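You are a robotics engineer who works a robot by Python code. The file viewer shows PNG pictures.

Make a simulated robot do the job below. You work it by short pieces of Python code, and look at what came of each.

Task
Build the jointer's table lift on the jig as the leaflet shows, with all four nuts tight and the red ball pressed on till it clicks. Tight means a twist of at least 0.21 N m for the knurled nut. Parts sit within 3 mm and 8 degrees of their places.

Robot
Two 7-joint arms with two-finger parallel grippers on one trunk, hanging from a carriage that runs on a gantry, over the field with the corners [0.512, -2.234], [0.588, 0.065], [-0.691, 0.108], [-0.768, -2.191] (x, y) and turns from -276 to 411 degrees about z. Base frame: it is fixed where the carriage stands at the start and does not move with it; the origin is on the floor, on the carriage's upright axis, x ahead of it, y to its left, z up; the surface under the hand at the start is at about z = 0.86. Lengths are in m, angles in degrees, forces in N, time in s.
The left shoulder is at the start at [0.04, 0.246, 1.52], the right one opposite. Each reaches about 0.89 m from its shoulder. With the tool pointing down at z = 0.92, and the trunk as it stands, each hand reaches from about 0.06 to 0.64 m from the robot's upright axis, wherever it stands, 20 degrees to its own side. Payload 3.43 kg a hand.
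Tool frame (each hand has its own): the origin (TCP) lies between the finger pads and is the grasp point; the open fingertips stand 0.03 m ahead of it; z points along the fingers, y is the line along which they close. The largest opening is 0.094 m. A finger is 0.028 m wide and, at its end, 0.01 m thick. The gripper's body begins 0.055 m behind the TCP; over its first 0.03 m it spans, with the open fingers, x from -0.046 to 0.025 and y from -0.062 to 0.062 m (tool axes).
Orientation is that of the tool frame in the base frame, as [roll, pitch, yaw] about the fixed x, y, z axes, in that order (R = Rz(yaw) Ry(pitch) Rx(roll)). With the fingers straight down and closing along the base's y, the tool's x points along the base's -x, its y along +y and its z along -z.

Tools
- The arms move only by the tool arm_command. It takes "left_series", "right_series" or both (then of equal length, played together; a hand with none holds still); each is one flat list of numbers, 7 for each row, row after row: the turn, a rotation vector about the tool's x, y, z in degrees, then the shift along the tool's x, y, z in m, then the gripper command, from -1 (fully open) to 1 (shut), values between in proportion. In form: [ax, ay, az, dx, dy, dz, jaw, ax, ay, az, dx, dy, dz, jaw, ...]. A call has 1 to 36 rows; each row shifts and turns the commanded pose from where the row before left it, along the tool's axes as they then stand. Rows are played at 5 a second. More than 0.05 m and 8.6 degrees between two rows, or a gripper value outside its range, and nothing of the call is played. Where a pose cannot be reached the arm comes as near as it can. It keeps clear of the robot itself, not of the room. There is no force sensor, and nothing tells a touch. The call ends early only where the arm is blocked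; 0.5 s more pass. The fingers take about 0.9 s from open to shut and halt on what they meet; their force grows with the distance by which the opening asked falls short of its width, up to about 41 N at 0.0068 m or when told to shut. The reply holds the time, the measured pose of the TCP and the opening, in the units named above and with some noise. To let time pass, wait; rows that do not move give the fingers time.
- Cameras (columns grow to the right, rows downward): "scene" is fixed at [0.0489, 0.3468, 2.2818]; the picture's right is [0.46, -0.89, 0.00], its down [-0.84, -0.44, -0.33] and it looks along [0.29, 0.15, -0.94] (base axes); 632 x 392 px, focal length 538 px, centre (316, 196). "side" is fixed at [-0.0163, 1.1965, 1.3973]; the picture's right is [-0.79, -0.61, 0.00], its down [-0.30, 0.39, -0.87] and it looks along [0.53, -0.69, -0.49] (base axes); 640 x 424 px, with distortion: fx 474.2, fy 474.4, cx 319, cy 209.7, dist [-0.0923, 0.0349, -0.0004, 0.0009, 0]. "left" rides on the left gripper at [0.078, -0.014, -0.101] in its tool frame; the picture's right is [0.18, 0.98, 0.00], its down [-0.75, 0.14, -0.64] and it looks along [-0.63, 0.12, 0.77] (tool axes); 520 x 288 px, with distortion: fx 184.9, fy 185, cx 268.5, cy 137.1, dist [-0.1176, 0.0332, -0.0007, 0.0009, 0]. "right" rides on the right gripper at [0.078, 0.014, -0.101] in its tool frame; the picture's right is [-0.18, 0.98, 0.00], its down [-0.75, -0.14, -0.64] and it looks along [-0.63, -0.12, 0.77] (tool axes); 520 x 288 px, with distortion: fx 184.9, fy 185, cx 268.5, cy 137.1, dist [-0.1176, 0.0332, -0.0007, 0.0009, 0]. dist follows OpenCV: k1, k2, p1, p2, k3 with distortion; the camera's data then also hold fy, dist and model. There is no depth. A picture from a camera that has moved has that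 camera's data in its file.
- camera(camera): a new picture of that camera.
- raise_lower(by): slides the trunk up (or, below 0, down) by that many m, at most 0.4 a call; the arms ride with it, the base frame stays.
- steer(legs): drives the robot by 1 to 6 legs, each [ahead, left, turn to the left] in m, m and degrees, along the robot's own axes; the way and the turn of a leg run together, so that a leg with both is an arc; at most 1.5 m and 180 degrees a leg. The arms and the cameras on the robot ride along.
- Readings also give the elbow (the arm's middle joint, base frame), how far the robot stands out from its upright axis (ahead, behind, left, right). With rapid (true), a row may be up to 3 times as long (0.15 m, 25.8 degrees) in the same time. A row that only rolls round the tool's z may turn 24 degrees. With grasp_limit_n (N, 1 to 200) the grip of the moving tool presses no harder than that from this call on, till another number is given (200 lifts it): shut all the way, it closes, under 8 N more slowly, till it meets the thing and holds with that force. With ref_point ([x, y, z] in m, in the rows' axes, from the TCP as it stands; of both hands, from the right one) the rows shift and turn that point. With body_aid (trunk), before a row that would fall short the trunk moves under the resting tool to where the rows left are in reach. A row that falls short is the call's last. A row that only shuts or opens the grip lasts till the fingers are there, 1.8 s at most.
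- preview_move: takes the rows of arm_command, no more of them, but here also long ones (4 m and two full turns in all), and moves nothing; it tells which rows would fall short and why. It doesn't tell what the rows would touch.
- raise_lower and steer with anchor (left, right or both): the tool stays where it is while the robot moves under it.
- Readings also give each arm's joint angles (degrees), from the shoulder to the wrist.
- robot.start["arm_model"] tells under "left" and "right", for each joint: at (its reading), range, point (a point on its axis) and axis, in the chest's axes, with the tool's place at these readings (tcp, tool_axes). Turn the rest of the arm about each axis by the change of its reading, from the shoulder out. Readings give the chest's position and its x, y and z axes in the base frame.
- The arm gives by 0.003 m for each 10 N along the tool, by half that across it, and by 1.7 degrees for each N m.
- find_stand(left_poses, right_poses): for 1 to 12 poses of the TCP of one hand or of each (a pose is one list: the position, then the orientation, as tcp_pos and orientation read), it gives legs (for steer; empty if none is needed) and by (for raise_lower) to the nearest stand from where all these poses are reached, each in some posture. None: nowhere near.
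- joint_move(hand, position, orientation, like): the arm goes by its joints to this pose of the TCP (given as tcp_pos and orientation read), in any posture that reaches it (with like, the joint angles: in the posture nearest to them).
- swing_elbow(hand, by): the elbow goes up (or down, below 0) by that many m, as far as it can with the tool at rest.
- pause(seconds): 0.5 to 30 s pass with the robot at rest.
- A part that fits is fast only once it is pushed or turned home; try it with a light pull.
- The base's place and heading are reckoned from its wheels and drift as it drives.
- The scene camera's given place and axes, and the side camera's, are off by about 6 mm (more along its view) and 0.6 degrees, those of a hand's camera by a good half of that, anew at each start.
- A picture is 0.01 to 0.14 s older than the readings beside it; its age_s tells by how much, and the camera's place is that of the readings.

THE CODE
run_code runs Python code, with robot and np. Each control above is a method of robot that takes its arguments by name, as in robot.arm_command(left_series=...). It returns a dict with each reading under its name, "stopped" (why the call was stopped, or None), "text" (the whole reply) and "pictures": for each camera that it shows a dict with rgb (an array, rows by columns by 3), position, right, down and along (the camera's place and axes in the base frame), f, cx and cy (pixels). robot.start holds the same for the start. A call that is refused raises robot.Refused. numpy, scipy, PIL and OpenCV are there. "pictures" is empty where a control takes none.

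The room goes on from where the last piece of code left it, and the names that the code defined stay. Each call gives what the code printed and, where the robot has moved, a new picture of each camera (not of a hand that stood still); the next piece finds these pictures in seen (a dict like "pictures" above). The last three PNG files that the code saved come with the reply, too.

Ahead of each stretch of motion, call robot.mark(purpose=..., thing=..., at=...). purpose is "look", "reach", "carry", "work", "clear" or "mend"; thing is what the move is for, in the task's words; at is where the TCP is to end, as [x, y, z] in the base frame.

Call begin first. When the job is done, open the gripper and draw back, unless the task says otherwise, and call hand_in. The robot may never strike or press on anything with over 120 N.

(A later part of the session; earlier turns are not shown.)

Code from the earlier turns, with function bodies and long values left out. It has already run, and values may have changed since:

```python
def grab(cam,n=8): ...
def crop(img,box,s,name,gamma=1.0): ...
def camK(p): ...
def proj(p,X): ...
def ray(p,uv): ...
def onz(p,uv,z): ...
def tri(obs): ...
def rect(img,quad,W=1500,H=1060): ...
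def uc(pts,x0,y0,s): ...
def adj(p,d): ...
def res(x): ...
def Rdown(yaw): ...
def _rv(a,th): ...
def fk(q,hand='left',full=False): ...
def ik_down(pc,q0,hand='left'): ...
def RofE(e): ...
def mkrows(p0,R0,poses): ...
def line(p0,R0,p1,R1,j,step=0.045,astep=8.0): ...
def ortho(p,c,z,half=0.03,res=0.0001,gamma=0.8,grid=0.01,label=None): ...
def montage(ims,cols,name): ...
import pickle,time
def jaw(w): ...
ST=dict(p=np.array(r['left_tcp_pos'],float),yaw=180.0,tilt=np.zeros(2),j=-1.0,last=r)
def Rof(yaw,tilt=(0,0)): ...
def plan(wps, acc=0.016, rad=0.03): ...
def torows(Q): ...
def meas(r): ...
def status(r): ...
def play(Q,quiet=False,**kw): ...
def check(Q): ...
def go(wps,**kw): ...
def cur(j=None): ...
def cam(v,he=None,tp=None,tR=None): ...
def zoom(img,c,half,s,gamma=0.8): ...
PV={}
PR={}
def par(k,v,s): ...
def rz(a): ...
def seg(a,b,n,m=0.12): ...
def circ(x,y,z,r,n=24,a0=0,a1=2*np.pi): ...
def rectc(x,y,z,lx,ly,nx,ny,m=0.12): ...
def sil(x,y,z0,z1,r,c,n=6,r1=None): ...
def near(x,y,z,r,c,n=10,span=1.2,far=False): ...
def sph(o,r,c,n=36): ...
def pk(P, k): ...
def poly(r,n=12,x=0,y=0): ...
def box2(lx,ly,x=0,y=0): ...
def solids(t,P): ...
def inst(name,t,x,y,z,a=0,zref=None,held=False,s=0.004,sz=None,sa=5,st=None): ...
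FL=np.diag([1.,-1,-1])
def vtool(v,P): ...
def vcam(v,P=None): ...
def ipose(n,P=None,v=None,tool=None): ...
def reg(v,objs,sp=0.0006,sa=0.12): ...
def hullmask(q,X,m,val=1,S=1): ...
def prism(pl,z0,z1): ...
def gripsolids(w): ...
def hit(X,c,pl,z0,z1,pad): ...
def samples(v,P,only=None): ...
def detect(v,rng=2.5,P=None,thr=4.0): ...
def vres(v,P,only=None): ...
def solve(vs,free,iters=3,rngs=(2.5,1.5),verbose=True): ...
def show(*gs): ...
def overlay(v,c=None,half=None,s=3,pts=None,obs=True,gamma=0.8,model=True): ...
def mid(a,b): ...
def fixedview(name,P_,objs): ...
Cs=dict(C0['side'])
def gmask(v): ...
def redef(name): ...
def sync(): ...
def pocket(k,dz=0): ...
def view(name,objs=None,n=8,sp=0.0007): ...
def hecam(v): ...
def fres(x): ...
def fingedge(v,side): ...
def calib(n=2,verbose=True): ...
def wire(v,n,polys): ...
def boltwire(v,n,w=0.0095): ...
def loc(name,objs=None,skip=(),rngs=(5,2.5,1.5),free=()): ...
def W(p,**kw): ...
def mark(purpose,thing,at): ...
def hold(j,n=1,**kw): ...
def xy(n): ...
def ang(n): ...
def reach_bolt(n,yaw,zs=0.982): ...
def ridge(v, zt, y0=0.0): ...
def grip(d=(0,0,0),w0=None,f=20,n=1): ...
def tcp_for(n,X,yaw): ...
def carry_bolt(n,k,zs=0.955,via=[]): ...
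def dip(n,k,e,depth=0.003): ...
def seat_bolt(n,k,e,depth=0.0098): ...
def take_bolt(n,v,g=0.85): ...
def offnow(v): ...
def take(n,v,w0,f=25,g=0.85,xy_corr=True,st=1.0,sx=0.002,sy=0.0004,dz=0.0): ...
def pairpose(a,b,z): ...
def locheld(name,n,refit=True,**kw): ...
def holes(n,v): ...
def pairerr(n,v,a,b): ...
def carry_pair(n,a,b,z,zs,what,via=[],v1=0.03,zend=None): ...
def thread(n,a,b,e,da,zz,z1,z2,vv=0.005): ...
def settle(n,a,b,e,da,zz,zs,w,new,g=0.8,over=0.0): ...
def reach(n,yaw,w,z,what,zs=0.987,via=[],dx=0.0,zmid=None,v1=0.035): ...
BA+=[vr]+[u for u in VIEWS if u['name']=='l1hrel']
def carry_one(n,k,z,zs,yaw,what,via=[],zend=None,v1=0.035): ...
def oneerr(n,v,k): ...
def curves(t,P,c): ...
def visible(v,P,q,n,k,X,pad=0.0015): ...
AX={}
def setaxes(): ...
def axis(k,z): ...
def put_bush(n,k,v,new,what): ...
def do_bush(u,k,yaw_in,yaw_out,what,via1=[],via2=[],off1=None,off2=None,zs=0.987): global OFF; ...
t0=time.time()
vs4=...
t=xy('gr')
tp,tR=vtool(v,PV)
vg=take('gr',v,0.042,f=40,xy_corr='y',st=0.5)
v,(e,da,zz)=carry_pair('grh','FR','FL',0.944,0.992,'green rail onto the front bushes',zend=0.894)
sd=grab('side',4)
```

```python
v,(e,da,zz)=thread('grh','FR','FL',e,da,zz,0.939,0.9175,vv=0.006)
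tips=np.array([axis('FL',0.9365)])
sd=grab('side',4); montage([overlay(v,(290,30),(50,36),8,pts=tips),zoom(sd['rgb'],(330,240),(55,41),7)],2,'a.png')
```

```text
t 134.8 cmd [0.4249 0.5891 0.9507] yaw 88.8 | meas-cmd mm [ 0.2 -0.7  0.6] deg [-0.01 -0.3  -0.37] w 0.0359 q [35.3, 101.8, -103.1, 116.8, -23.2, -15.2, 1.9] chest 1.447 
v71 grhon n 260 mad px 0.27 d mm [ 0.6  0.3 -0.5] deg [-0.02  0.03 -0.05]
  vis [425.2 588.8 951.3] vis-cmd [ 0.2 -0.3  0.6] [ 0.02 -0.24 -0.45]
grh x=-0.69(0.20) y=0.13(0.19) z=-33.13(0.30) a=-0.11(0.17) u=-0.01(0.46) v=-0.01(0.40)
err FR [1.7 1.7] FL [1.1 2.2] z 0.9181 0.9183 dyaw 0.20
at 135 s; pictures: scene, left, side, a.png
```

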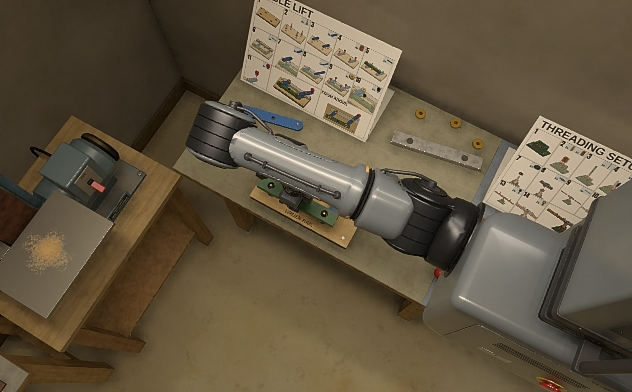

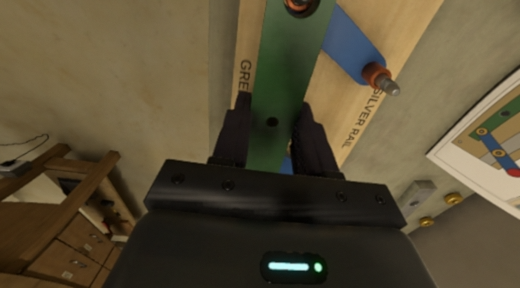

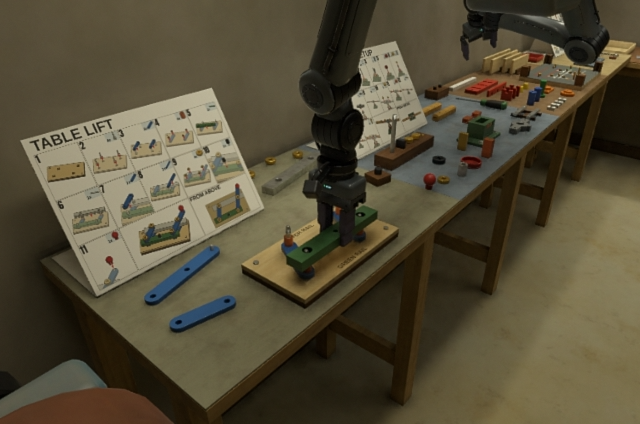

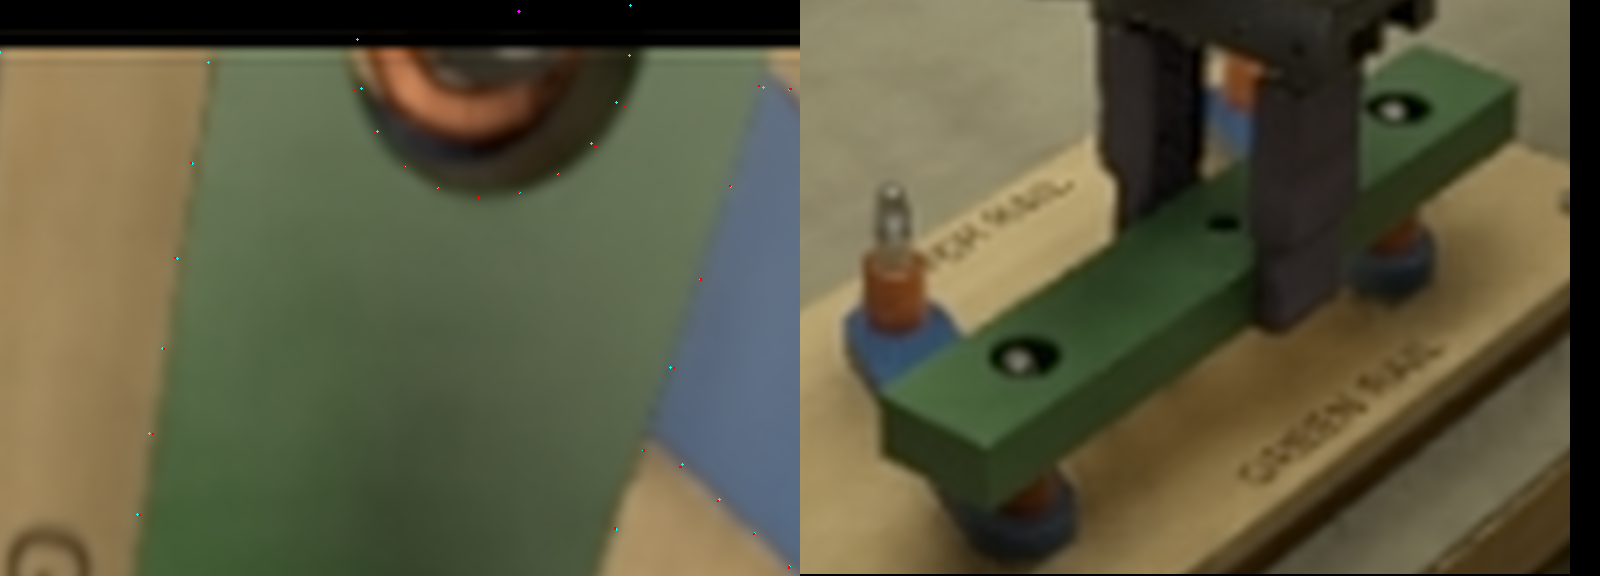

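```python
go([dict(d=[e[0]*0.9,e[1]*0.9,0.9148-zz],yaw=ST['yaw']+da,v=0.002)])
v=locheld('grh2','grh'); e,da,zz=pairerr('grh',v,'FR','FL')
if np.linalg.norm(e[:2])<0.0013:
    go([dict(d=[e[0]*0.7,e[1]*0.7,-0.0008],v=0.002,r=0.0003),dict(d=[0,0,0.9085-zz+0.0008],v=0.0025)])
    v=locheld('grh3','grh'); e,da,zz=pairerr('grh',v,'FR','FL')
sd=grab('side',4); montage([overlay(v,(290,36),(50,36),8,pts=tips),zoom(sd['rgb'],(330,240),(55,41),7)],2,'a.png')
```

```text
t 135.5 cmd [0.4262 0.5908 0.9473] yaw 89.0 | meas-cmd mm [ 0.2 -0.2 -0.1] deg [-0.01 -0.3  -0.08] w 0.0359 q [35.3, 101.1, -103.1, 116.0, -23.1, -14.9, 2.5] chest 1.4469 
v72 grh2 n 240 mad px 0.23 d mm [1.3 0.3 0.4] deg [-0.03 -0.05 -0.05]
  vis [426.8 590.5 947.9] vis-cmd [ 0.6 -0.3  0.6] [ 0.03 -0.23 -0.08]
grh x=-0.63(0.20) y=0.18(0.20) z=-33.12(0.30) a=-0.22(0.17) u=-0.00(0.46) v=-0.01(0.40)
err FR [-0.6 -0.1] FL [0.2 0.3] z 0.9147 0.9148 dyaw -0.26
t 136.4 cmd [0.4261 0.5909 0.941 ] yaw 89.0 | meas-cmd mm [ 0.2 -0.9 -0.1] deg [-0.11 -0.3  -0.08] w 0.0359 q [34.9, 100.1, -103.6, 115.1, -22.2, -15.0, 2.3] chest 1.4469 
v73 grh3 n 243 mad px 0.28 d mm [1.1 0.6 0.2] deg [-0.01 -0.03 -0.03]
  vis [426.2 590.4 941.6] vis-cmd [ 0.2 -0.5  0.6] [-0.06 -0.25 -0.15]
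grh x=-0.68(0.21) y=0.14(0.20) z=-33.12(0.30) a=-0.15(0.18) u=0.01(0.46) v=0.02(0.41)
err FR [-0.1  0.1] FL [0.7 0.6] z 0.9086 0.9084 dyaw -0.27
at 136 s; pictures: scene, left, side, a.png
```

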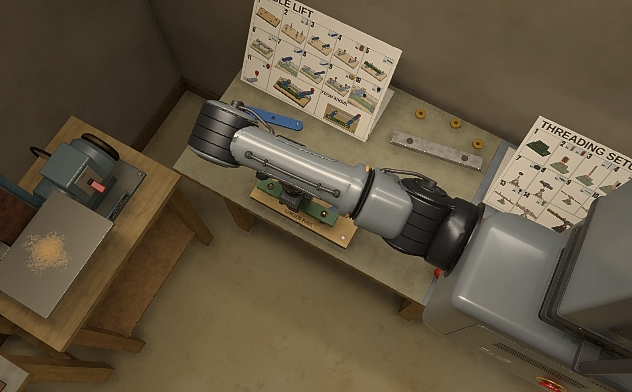

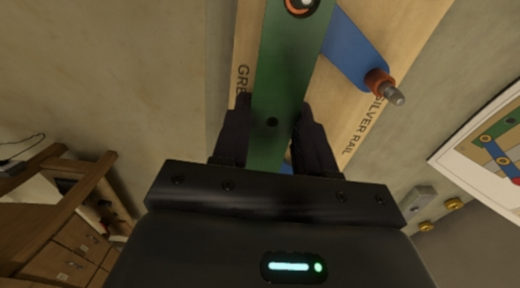

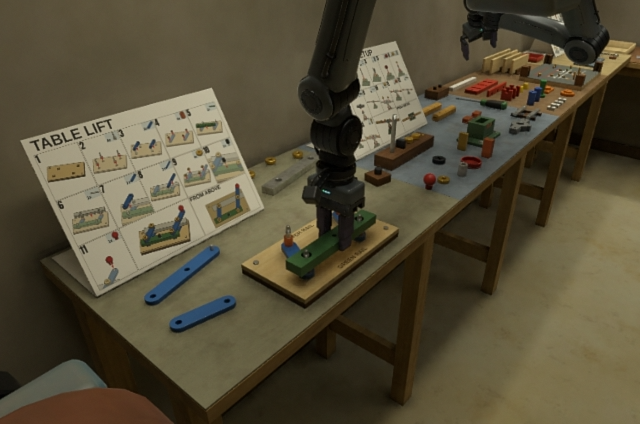

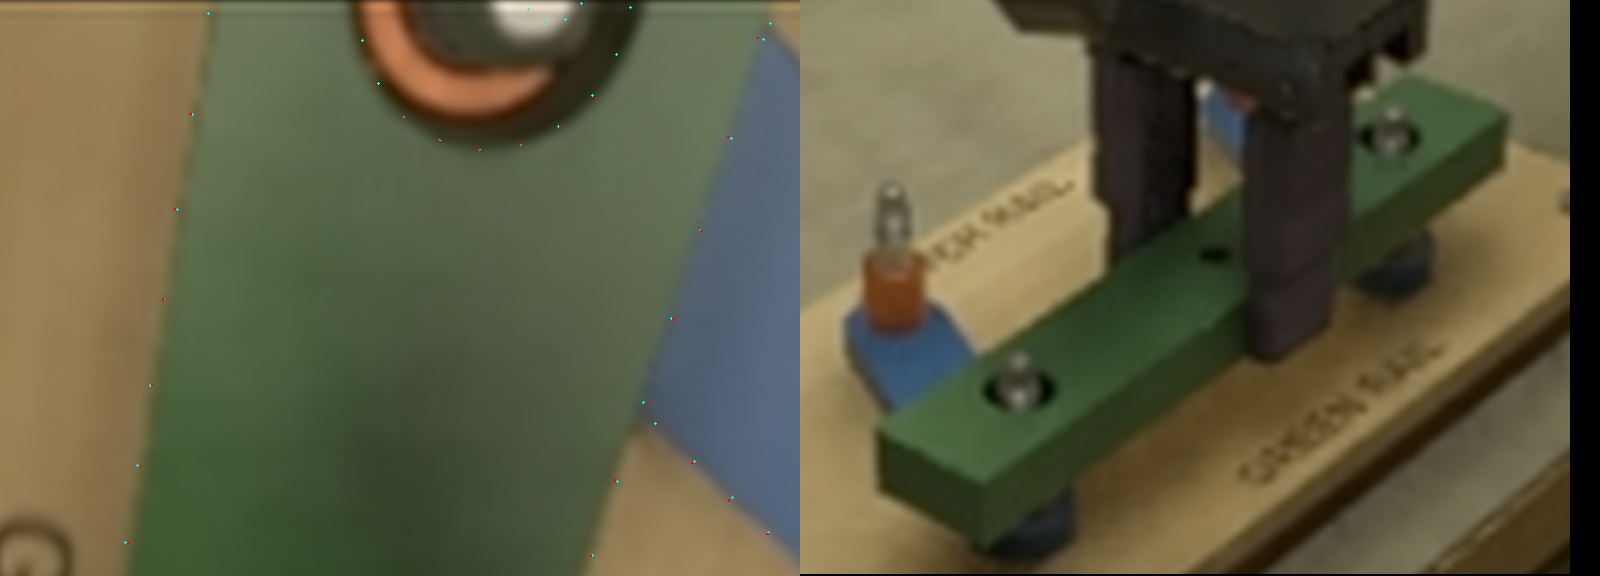

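```python
vr=settle('grh','FR','FL',e,da,zz,0.8940,0.052,('GR','green rail'),g=0.5); BA.append(vr)
sd=grab('side',4); montage([overlay(vr,(290,70),(110,70),3.8),zoom(sd['rgb'],(330,245),(55,38),7)],2,'a.png')
```

```text
t 137.3 cmd [0.4262 0.5911 0.9266] yaw 88.8 | meas-cmd mm [ 0.2 -0.4  0.3] deg [-0.1  -0.2  -0.04] w 0.0359 q [34.3, 97.7, -104.1, 112.9, -21.0, -15.0, 2.5] chest 1.447 
v74 grhseat n 243 mad px 0.31 d mm [ 1.4 -0.3  0.5] deg [ 0.    0.   -0.02]
  vis [427.3 590.1 927.6] vis-cmd [ 1. -1.  1.] [-0.09 -0.18 -0.09]
err FR [-0.9  0.4] FL [-0.4  0.9] z 0.8946 0.8943 dyaw -0.19
v75 grhrel n 257 mad px 0.33 d mm [ 1.   1.4 -1.1] deg [-0.01  0.05 -0.03]
  vis [427.2 590.7 926.6] vis-cmd [ 1.  -0.3 -0. ] [-0.06 -0.13 -0.09]
GR x=427.47(0.15) y=590.79(0.21) z=893.98(0.42) a=88.78(0.13)
at 139 s; pictures: scene, left, side, a.png
```

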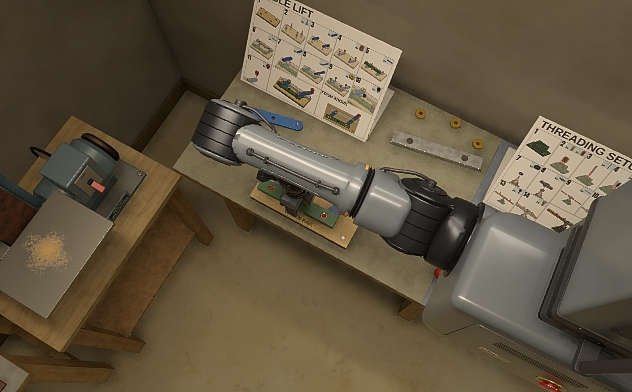

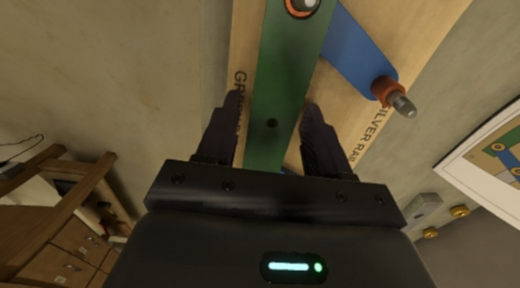

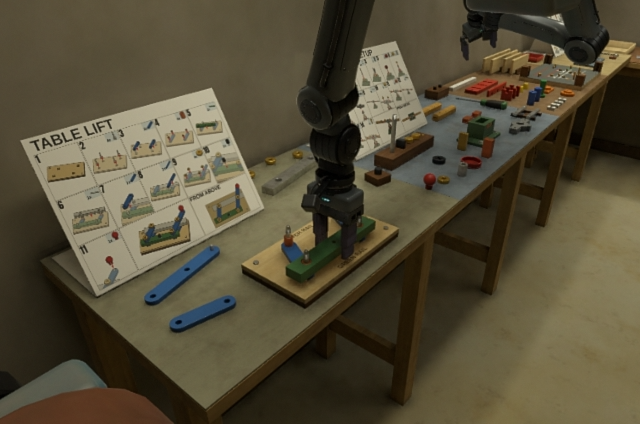

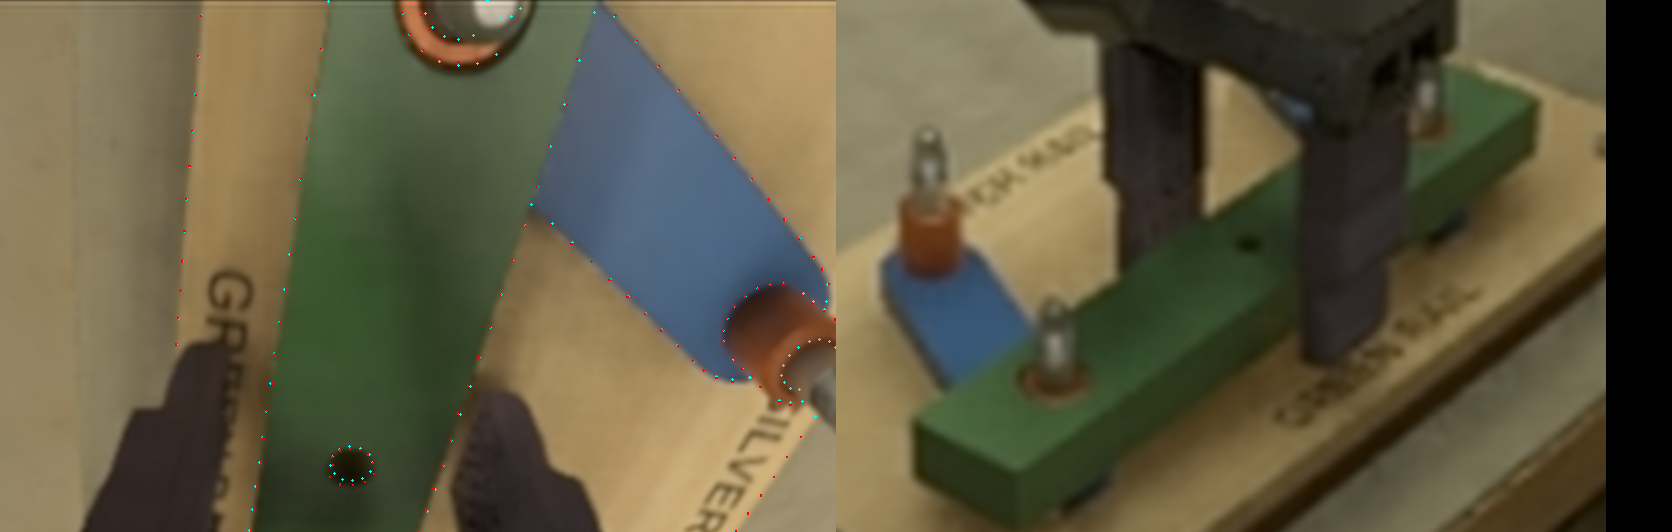

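```python
OFF=np.array([0.001,-0.001,-0.0005])
v,b=reach('sv',ang('sv'),0.052,PV['T.z']+0.034,'silver rail',dx=0.007,via=[W([0.58,0.46,0.987],r=0.06)],zmid=0.955); BA.append(v); vp=v
vg=take('sv',v,0.042,f=40,xy_corr='y',st=0.5)
overlay(vg).save('a.png')
```

```text
t 143.2 cmd [0.7534 0.3279 0.8932] yaw 98.1 | meas-cmd mm [2.  0.2 1.6] deg [-0.1  -0.01 -0.34] w 0.0522 q [53.0, 39.7, -85.9, 79.1, -63.6, -23.1, 40.8] chest 1.45 
v76 svpre n 169 mad px 0.41 d mm [ 1.4 -0.1 -0.6] deg [-0.01  0.02  0.08]
  vis [756.  327.5 893.9] vis-cmd [ 2.6 -0.4  0.7] [-0.07  0.   -0.25]
sv x=755.58(0.20) y=318.83(0.25) a=98.21(0.17)
in tool [-8.3533 -1.6123 35.1867]
t 143.8 cmd [0.752  0.3277 0.8932] yaw 98.1 | meas-cmd mm [ 1.5 -2.1  0.1] deg [-0.09 -0.11 -0.24] w 0.0354 q [52.8, 39.8, -85.9, 79.5, -63.5, -23.4, 41.0] chest 1.45 
v77 svgrip n 137 mad px 0.23 d mm [ 1.1  0.8 -0. ] deg [0.01 0.04 0.01]
before [ -8.1811  -0.4343 -34.8111] w 0.0354
svh x=-8.49(0.31) y=0.08(0.26) z=-35.15(0.44) a=0.03(0.24) u=0.06(0.48) v=0.27(0.43)
at 144 s; pictures: scene, left, side, a.png
```

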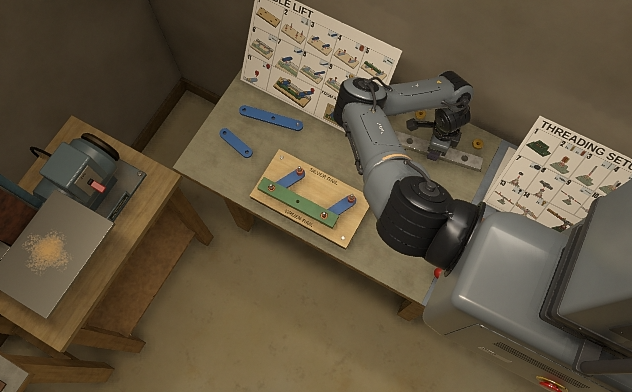

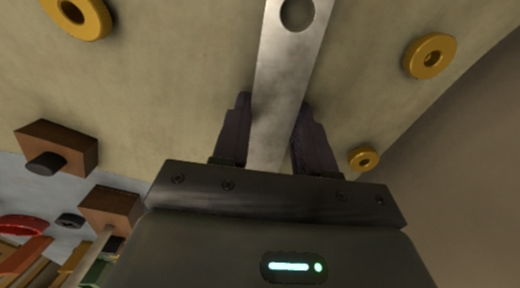

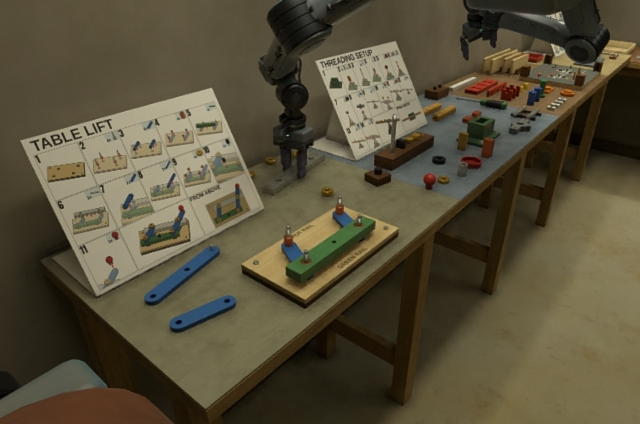

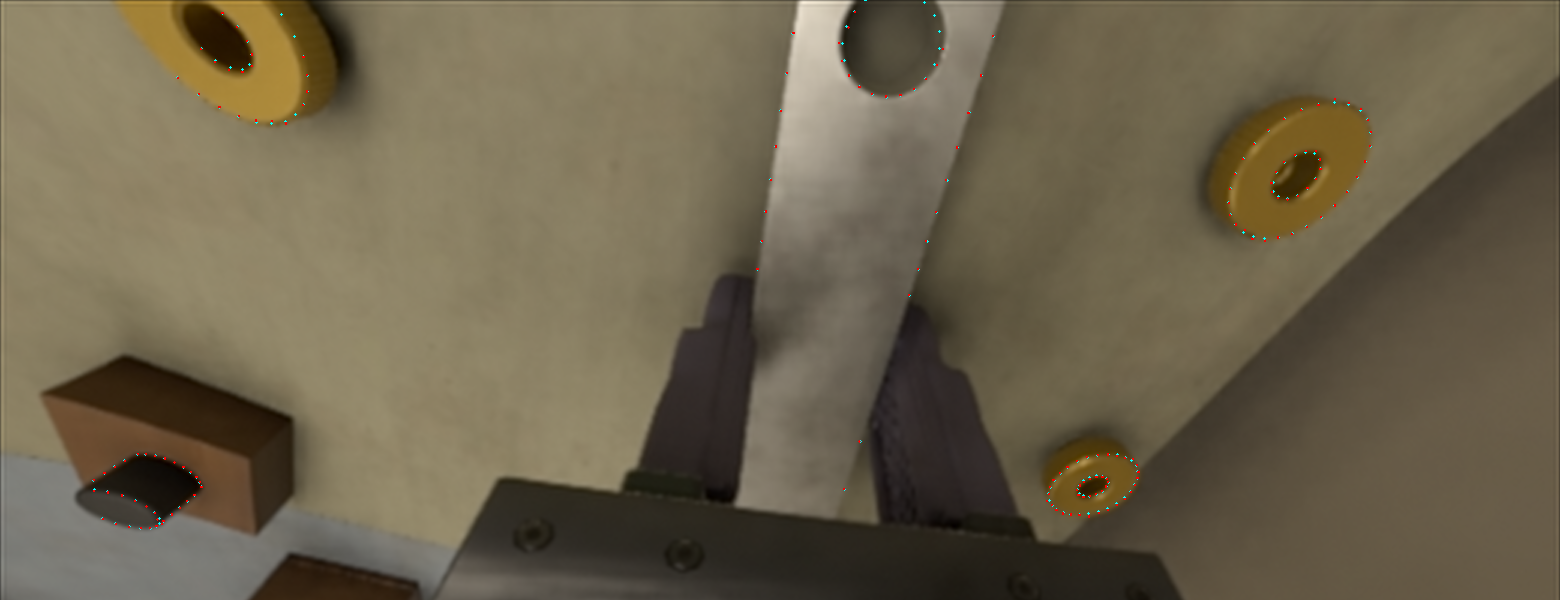

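```python
OFF=np.array([0.001,0.0,0.0003])
v,(e,da,zz)=carry_pair('svh','BR','BL',0.944,0.994,'silver rail onto the back bushes',via=[W([0.61,0.39,0.994],yaw=92,r=0.07)],zend=0.894)
tips=np.array([axis('BL',0.9365)])
sd=grab('side',4); montage([overlay(v,(290,70),(110,70),3.8,pts=tips),zoom(sd['rgb'],(315,215),(55,38),7)],2,'a.png')
```

```text
t 148.1 cmd [0.5049 0.5562 0.9788] yaw 87.9 | meas-cmd mm [ 1.3 -1.2  1. ] deg [ 0.2  -0.01  0.06] w 0.0355 q [47.2, 96.7, -97.4, 118.8, -42.2, -17.5, 12.1] chest 1.4498 
v78 svhover n 212 mad px 0.37 d mm [ 1.5  0.6 -0.2] deg [ 0.02  0.01 -0.07]
  vis [506.2 555.6 979. ] vis-cmd [ 1.3 -0.6  0.2] [0.18 0.   0.07]
svh x=-8.76(0.32) y=0.03(0.25) z=-35.18(0.44) a=-0.01(0.23) u=0.10(0.48) v=0.32(0.44)
err BR [-0.4  0.7] BL [-0.4  0.7] z 0.944 0.9437 dyaw -0.03
at 148 s; pictures: scene, left, side, a.png
```

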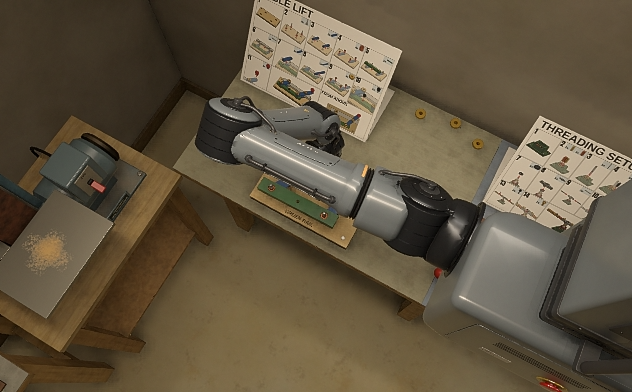

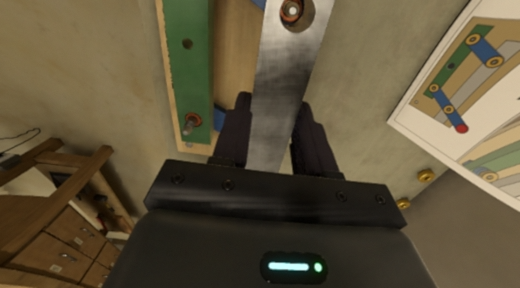

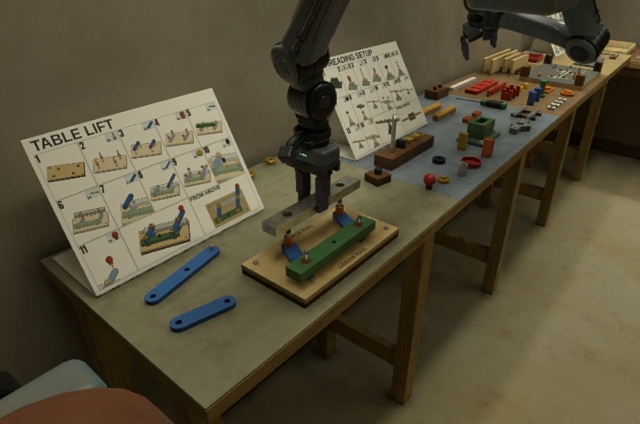

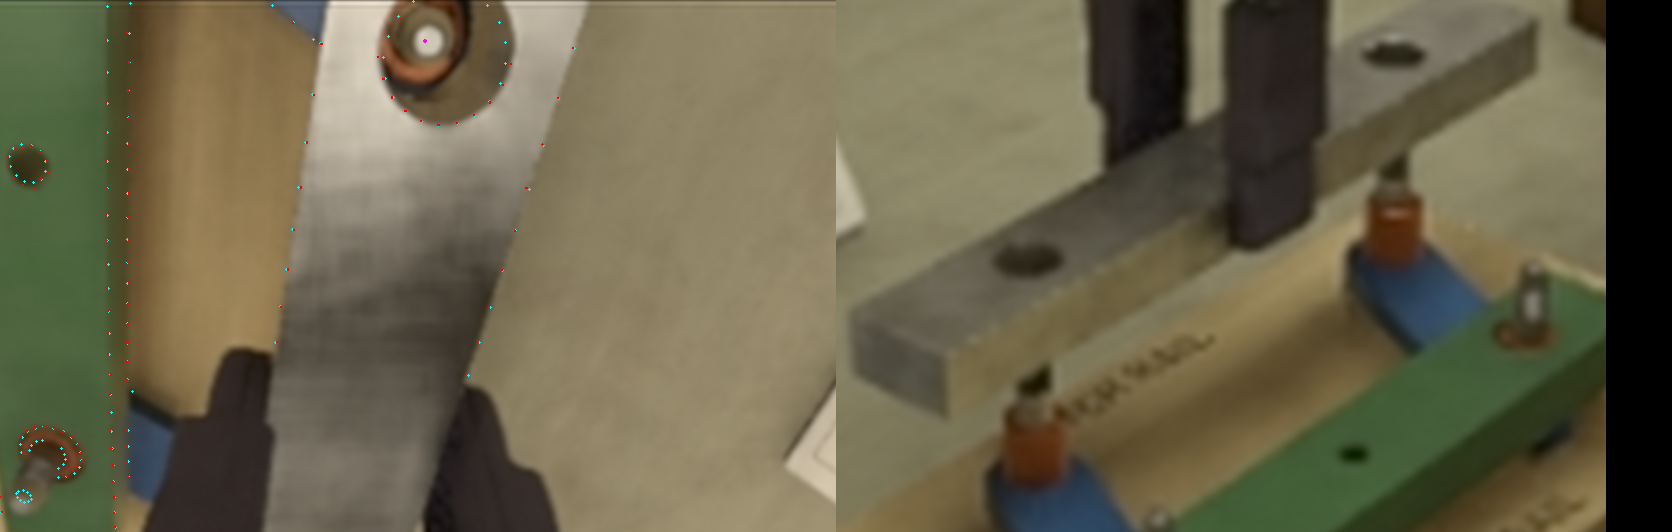

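```python
par('R.rs',0.0096,0.001)
_curves1=curves
def curves(t,P,c):
    o=_curves1(t,P,c)
    if t=='silver':
        o['hA']=circ(-P['J.dy']/2,0,P['R.t'],P['R.rs'],28);o['hB']=circ(P['J.dy']/2,0,P['R.t'],P['R.rs'],28)
    return o
us=[u for u in BA if 'sv' in u['objs']]
solve(us,['sv','R.rs','R.ls'],iters=2,rngs=(2,1.5),verbose=False); show('sv','R')
tp,tR=vtool(vg,PV); print((tR@FL).T@(ipose('sv')[0]-tp)*1000)
solve([v,vg],['svh'],iters=2,rngs=(2,1.5),verbose=False); show('svh')
e,da,zz=pairerr('svh',v,'BR','BL')
overlay(v,(298,22),(30,22),14,pts=tips).save('a.png')
```

```text
sv x=755.41(0.06) y=319.85(0.09) a=98.24(0.05)
R t=19.11(0.07) lg=229.89(0.28) ls=260.43(0.41) w=36.32(0.10) r=8.95(0.04) rc=4.21(0.08) rs=9.39(0.07)
[ -7.1504  -0.4043 -34.8102]
svh x=-8.02(0.23) y=0.04(0.22) z=-35.22(0.41) a=0.08(0.18) u=0.13(0.47) v=0.23(0.40)
err BR [-0.6 -0. ] BL [-0.2 -0.1] z 0.9439 0.9438 dyaw -0.12
at 148 s; pictures: a.png
```

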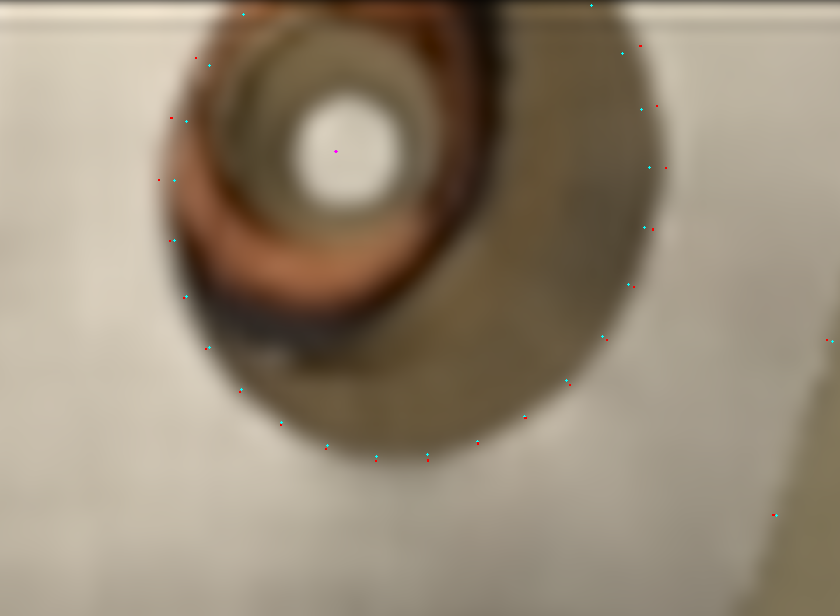

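```python
PR['R.rs']=(0.0099,0.0005); PR['svh.x']=(-0.0072,0.0007)
solve([v,vg],['svh','R.rs'],iters=2,rngs=(2.5,1.5),verbose=False); show('svh','R')
e,da,zz=pairerr('svh',v,'BR','BL')
v,(e,da,zz)=thread('svh','BR','BL',e+[0.0003,0,0],da,zz,0.939,0.9155,vv=0.006)
sd=grab('side',4); montage([overlay(v,(298,26),(36,26),10,pts=tips),zoom(sd['rgb'],(315,222),(55,38),7)],2,'a.png')
```

```text
svh x=-7.66(0.23) y=0.00(0.22) z=-35.37(0.41) a=0.11(0.17) u=0.16(0.47) v=0.42(0.40)
R t=19.11(0.07) lg=229.89(0.28) ls=260.43(0.41) w=36.32(0.10) r=8.95(0.04) rc=4.21(0.08) rs=9.82(0.12)
err BR [-0.7 -0.4] BL [-0.3 -0.4] z 0.944 0.9433 dyaw -0.14
t 149.8 cmd [0.5047 0.5558 0.9507] yaw 87.8 | meas-cmd mm [-0.8 -3.3  1.2] deg [ 0.3  -0.01 -0.2 ] w 0.0355 q [45.0, 93.0, -99.2, 115.3, -38.2, -18.5, 10.9] chest 1.4498 
v79 svhon n 211 mad px 0.27 d mm [ 1.7  1.2 -0.7] deg [ 0.02 -0.06 -0.08]
  vis [505.3 553.5 951.2] vis-cmd [ 0.6 -2.3  0.6] [ 0.28 -0.06 -0.27]
svh x=-7.64(0.26) y=0.05(0.25) z=-35.21(0.44) a=0.10(0.21) u=0.10(0.48) v=0.30(0.42)
err BR [0.9 1.8] BL [-0.   1.8] z 0.9161 0.9159 dyaw 0.34
at 150 s; pictures: scene, left, side, a.png
```

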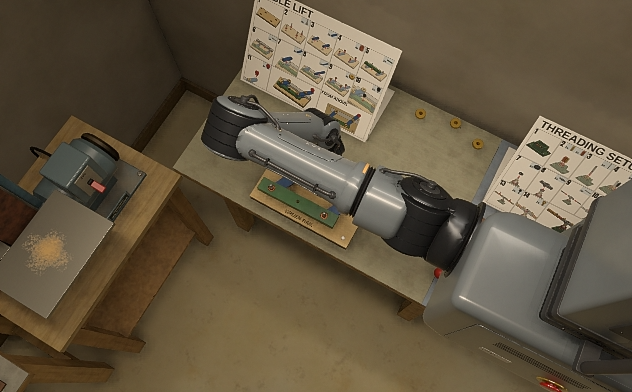

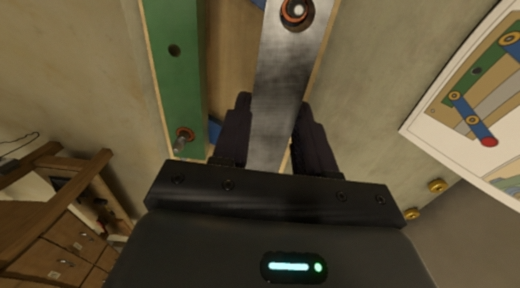

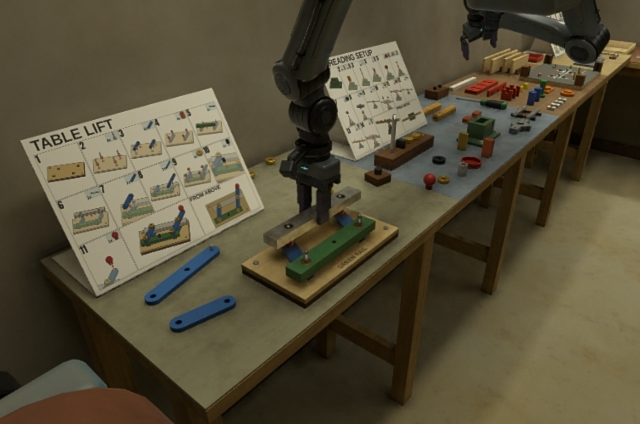

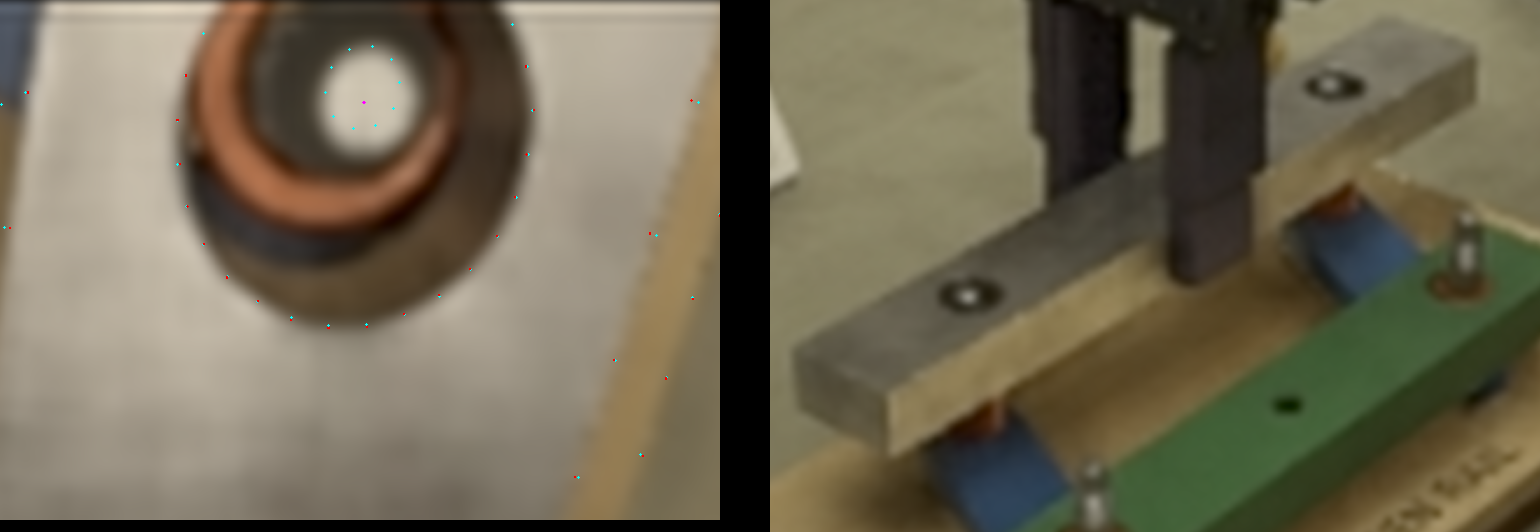

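```python
go([dict(d=[e[0]*0.9+0.0002,e[1]*0.9,0.9140-zz],yaw=ST['yaw']+da*0.7,v=0.002,r=0.0002),dict(d=[0,0,-0.0055],v=0.0025)])
v=locheld('svh3','svh'); e,da,zz=pairerr('svh',v,'BR','BL'); ims=[overlay(v,(298,26),(36,26),7,pts=tips)]
if zz<0.9100 and abs(PV['svh.v'])<np.radians(1.0):
    vr=settle('svh','BR','BL',e,da,zz,0.8940,0.052,('SV','silver rail'),g=0.5); BA.append(vr); ims.append(overlay(vr,(298,26),(36,26),7))
sd=grab('side',4); montage(ims+[zoom(sd['rgb'],(315,232),(55,38),4.7)],3,'a.png')
```

```text
t 150.9 cmd [0.5053 0.5574 0.9432] yaw 88.0 | meas-cmd mm [ 0.2 -1.8 -0.1] deg [-0.1   0.   -0.34] w 0.0355 q [44.5, 92.1, -99.5, 113.7, -37.0, -17.9, 10.2] chest 1.4498 
v80 svh3 n 224 mad px 0.36 d mm [1.5 0.9 1.1] deg [ 0.01 -0.02 -0.11]
  vis [506.3 556.7 943.9] vis-cmd [ 1.  -0.7  0.7] [ 0.02 -0.01 -0.44]
svh x=-7.54(0.26) y=0.01(0.26) z=-35.07(0.44) a=0.16(0.22) u=0.06(0.48) v=0.20(0.42)
err BR [-0.2 -1.4] BL [-0.8 -1.4] z 0.9091 0.9086 dyaw 0.21
t 151.8 cmd [0.505  0.5567 0.9283] yaw 88.1 | meas-cmd mm [-0.4 -0.3  1.8] deg [ 0.   -0.    0.06] w 0.0355 q [43.3, 90.1, -100.2, 111.6, -34.9, -17.9, 10.3] chest 1.45 
v81 svhseat n 178 mad px 0.47 d mm [ 2.   0.9 -0.4] deg [-0.02 -0.02 -0.12]
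  vis [506.1 556.9 929.7] vis-cmd [1.  0.2 1.4] [-0.01 -0.04 -0.09]
err BR [-0.7 -1.6] BL [-0.  -1.7] z 0.8949 0.8944 dyaw -0.24
v82 svhrel n 190 mad px 0.36 d mm [1.3 1.6 0. ] deg [-0.02  0.04 -0.02]
  vis [506.4 557.4 927.4] vis-cmd [ 1.3  0.7 -1. ] [ 0.02 -0.12 -0.07]
SV x=506.14(0.20) y=549.87(0.32) z=893.21(0.58) a=88.23(0.17)
at 153 s; pictures: scene, left, side, a.png
```

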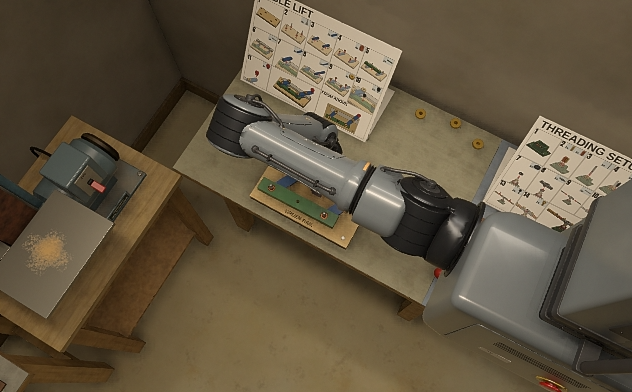

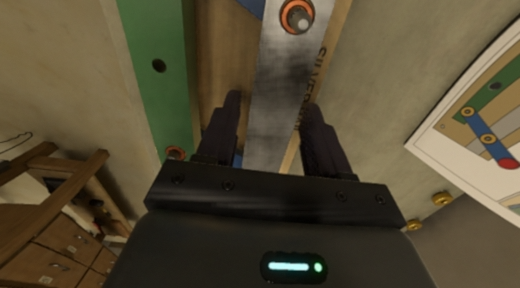

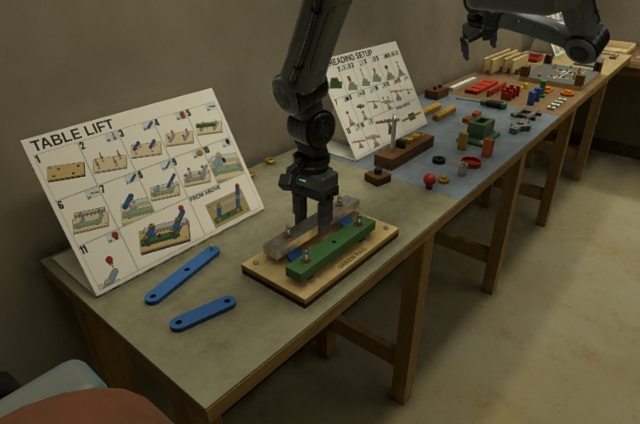

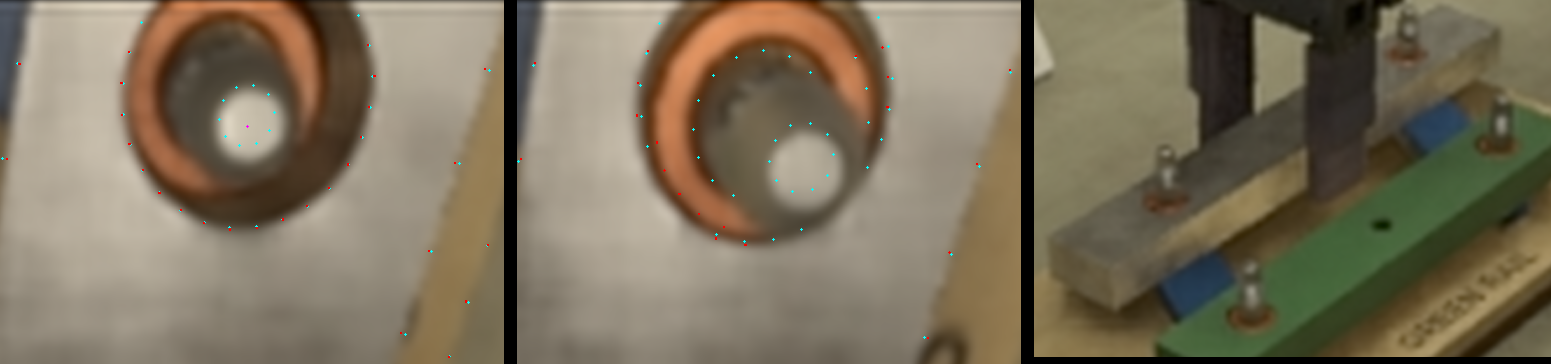

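```python
OFF=np.array([0.002,-0.001,0.0])
v,b=reach('l3',ang('l3'),0.046,PV['T.z']+0.0335,'third short link',via=[W([0.51,0.72,0.987],r=0.05)],zmid=0.95); BA.append(v)
vg=take('l3',v,0.036,xy_corr='y',dz=float(np.clip(0.033-b[2],-0.002,0.001)))
assert 0.026<vg['w']<0.031
vs5=fixedview('side_5',dict(Cs,rgb=grab('side',8)['rgb']),['jig','GR','SV','LL0','LR0','FL','FR','BR','BL','UFL','UBL','UBR','UFR','ball'])
OFF=np.array([0.0003,-0.001,0.0003])
v,(e,da,zz)=carry_pair('l3h','BL','FL',0.943,0.990,'third short link onto the left bolts',zend=0.913)
montage([overlay(vg,(268,90),(120,85),3.2),overlay(v,(268,90),(120,85),3.2)],2,'a.png')
```

```text
t 156.8 cmd [0.5128 0.8405 0.8922] yaw 75.5 | meas-cmd mm [ 1.5 -2.3 -0.7] deg [0.12 0.07 0.02] w 0.0469 q [37.3, 74.7, -101.2, 45.2, -30.2, 27.6, -26.4] chest 1.4515 
v83 l3pre n 158 mad px 0.24 d mm [ 0.2  0.9 -0.1] deg [-0.01  0.01 -0.04]
  vis [513.5 838.7 891.9] vis-cmd [ 0.6 -1.8 -0.3] [0.12 0.05 0.02]
l3 x=514.57(0.22) y=839.06(0.23) a=75.56(0.15)
in tool [ 0.5958  1.2098 33.4786]
t 158.0 cmd [0.5138 0.8402 0.8917] yaw 75.5 | meas-cmd mm [ 1.5 -2.5  0.1] deg [0.12 0.07 0.02] w 0.0296 q [37.4, 74.6, -101.2, 45.1, -30.4, 27.5, -26.4] chest 1.4515 
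v84 l3grip n 86 mad px 0.17 d mm [ 0.8  0.6 -0.5] deg [ 0.03  0.02 -0.  ]
before [  0.2746   0.2987 -32.9728] w 0.0296
l3h x=0.37(0.23) y=0.04(0.17) z=-32.89(0.39) a=0.04(0.18) u=0.07(0.89) v=-0.10(0.38)
t 161.8 cmd [0.4686 0.6498 0.9756] yaw 151.8 | meas-cmd mm [ 0.6 -3.   0.3] deg [-0.1  -0.18 -0.5 ] w 0.0295 q [54.6, 103.6, -108.0, 108.3, -37.1, -6.7, 61.3] chest 1.4498 
v85 l3hover n 445 mad px 0.23 d mm [-0.5  0.8 -0.2] deg [ 0.02 -0.07  0.  ]
  vis [468.6 647.5 976.7] vis-cmd [ 0.  -2.3  1.1] [-0.08 -0.25 -0.39]
l3h x=0.36(0.24) y=0.00(0.17) z=-33.08(0.40) a=0.01(0.18) u=-0.02(0.90) v=-0.21(0.41)
err BL [0.6 1.4] FL [-0.4  1.2] z 0.9436 0.9436 dyaw 0.41
at 162 s; pictures: scene, left, side, a.png
```

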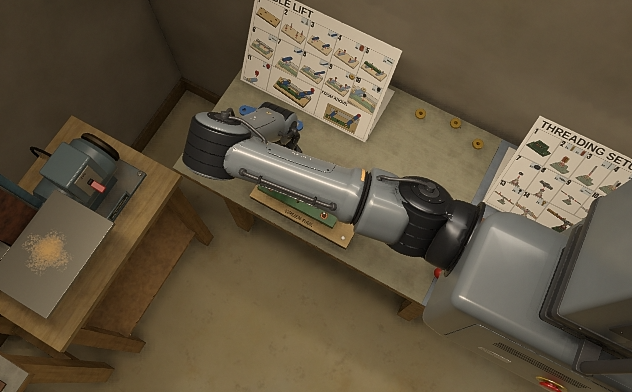

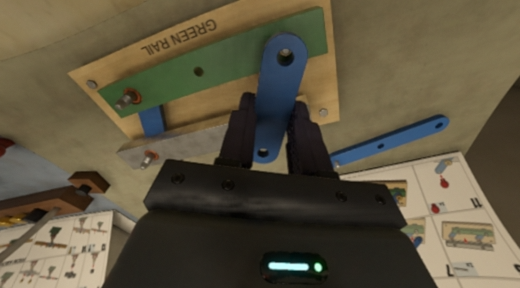

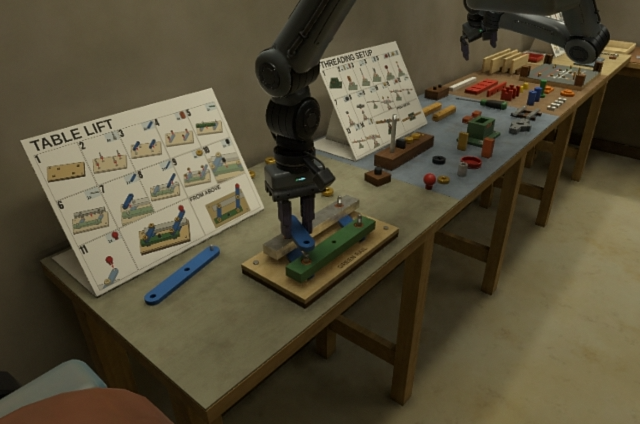

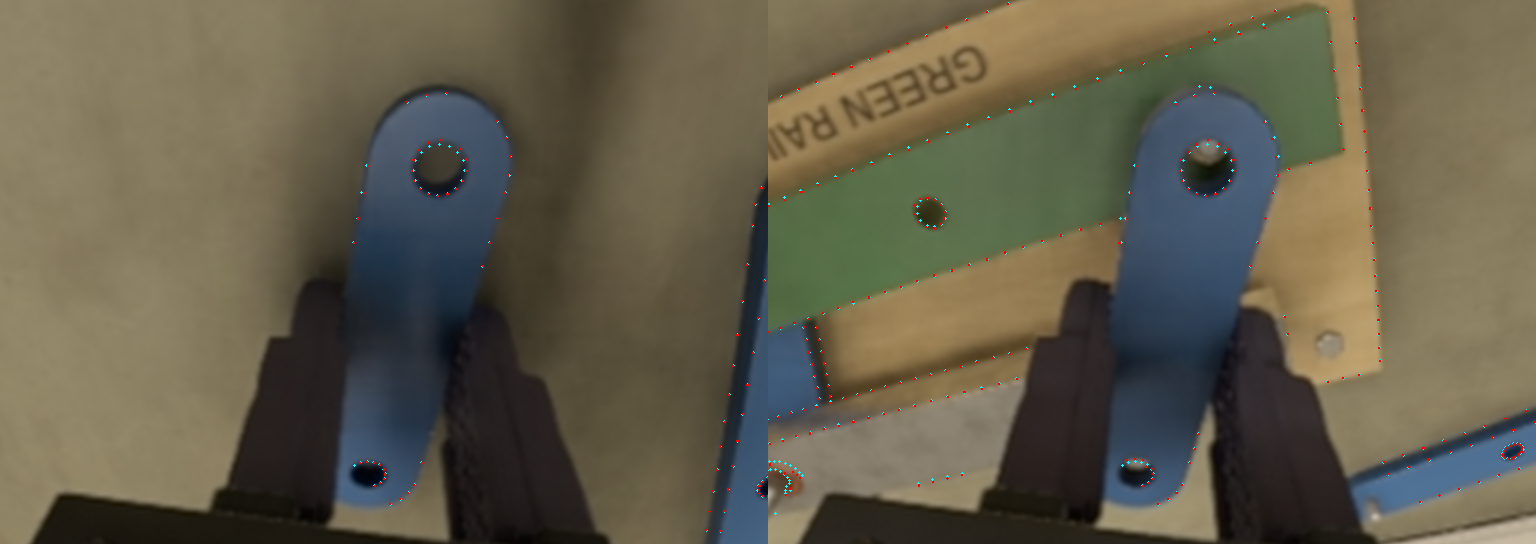

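```python
BA.append(vs5); vh=v
v,(e,da,zz)=thread('l3h','BL','FL',e,da,zz,0.939,0.9225,vv=0.004)
assert zz<0.925 and abs(PV['l3h.v'])<np.radians(2)
vr=settle('l3h','BL','FL',e,da,zz,0.9130,0.046,('LL1','third short link'),g=0.6); BA.append(vr)
sd=grab('side',6); montage([overlay(vr,(268,90),(130,85),3.2),zoom(sd['rgb'],(315,240),(55,40),7)],2,'a.png')
```

```text
t 163.2 cmd [0.4687 0.6511 0.9545] yaw 152.2 | meas-cmd mm [ 0.6 -1.9  0.4] deg [-0.14 -0.27 -0.32] w 0.0295 q [53.3, 100.3, -110.3, 105.2, -33.2, -6.4, 61.9] chest 1.4498 
v86 l3hon n 460 mad px 0.26 d mm [0.1 0.1 0.1] deg [-0.02 -0.14 -0.01]
  vis [468.5 649.5 955.5] vis-cmd [-0.2 -1.6  1.1] [-0.17 -0.36 -0.33]
l3h x=0.19(0.28) y=0.08(0.23) z=-33.14(0.42) a=0.08(0.38) u=0.10(0.95) v=-0.09(0.59)
err BL [ 0.3 -0.7] FL [-0.3 -0.2] z 0.9226 0.9222 dyaw -0.12
t 163.9 cmd [0.4687 0.6508 0.9451] yaw 152.2 | meas-cmd mm [ 0.2 -1.8  2.5] deg [-0.23 -0.22 -0.36] w 0.0295 q [52.8, 99.2, -110.9, 104.2, -32.1, -6.3, 62.0] chest 1.45 
v87 l3hseat n 453 mad px 0.30 d mm [-0.3 -0.1 -0.5] deg [ 0.01 -0.03 -0.  ]
  vis [468.7 649.4 947.4] vis-cmd [ 0.  -1.4  2.3] [-0.19 -0.21 -0.34]
err BL [ 0.3 -0.6] FL [-0.4 -0.2] z 0.9144 0.9141 dyaw -0.05
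v88 l3hrel n 467 mad px 0.30 d mm [ 0.2  0.7 -0.3] deg [-0.04 -0.09  0.01]
  vis [468.1 651.  945.9] vis-cmd [-0.6  0.2  0.8] [ 0.18  0.05 -0.33]
LL1 x=468.75(0.23) y=649.47(0.15) z=913.65(0.51) a=151.85(0.18)
at 165 s; pictures: scene, left, side, a.png
```

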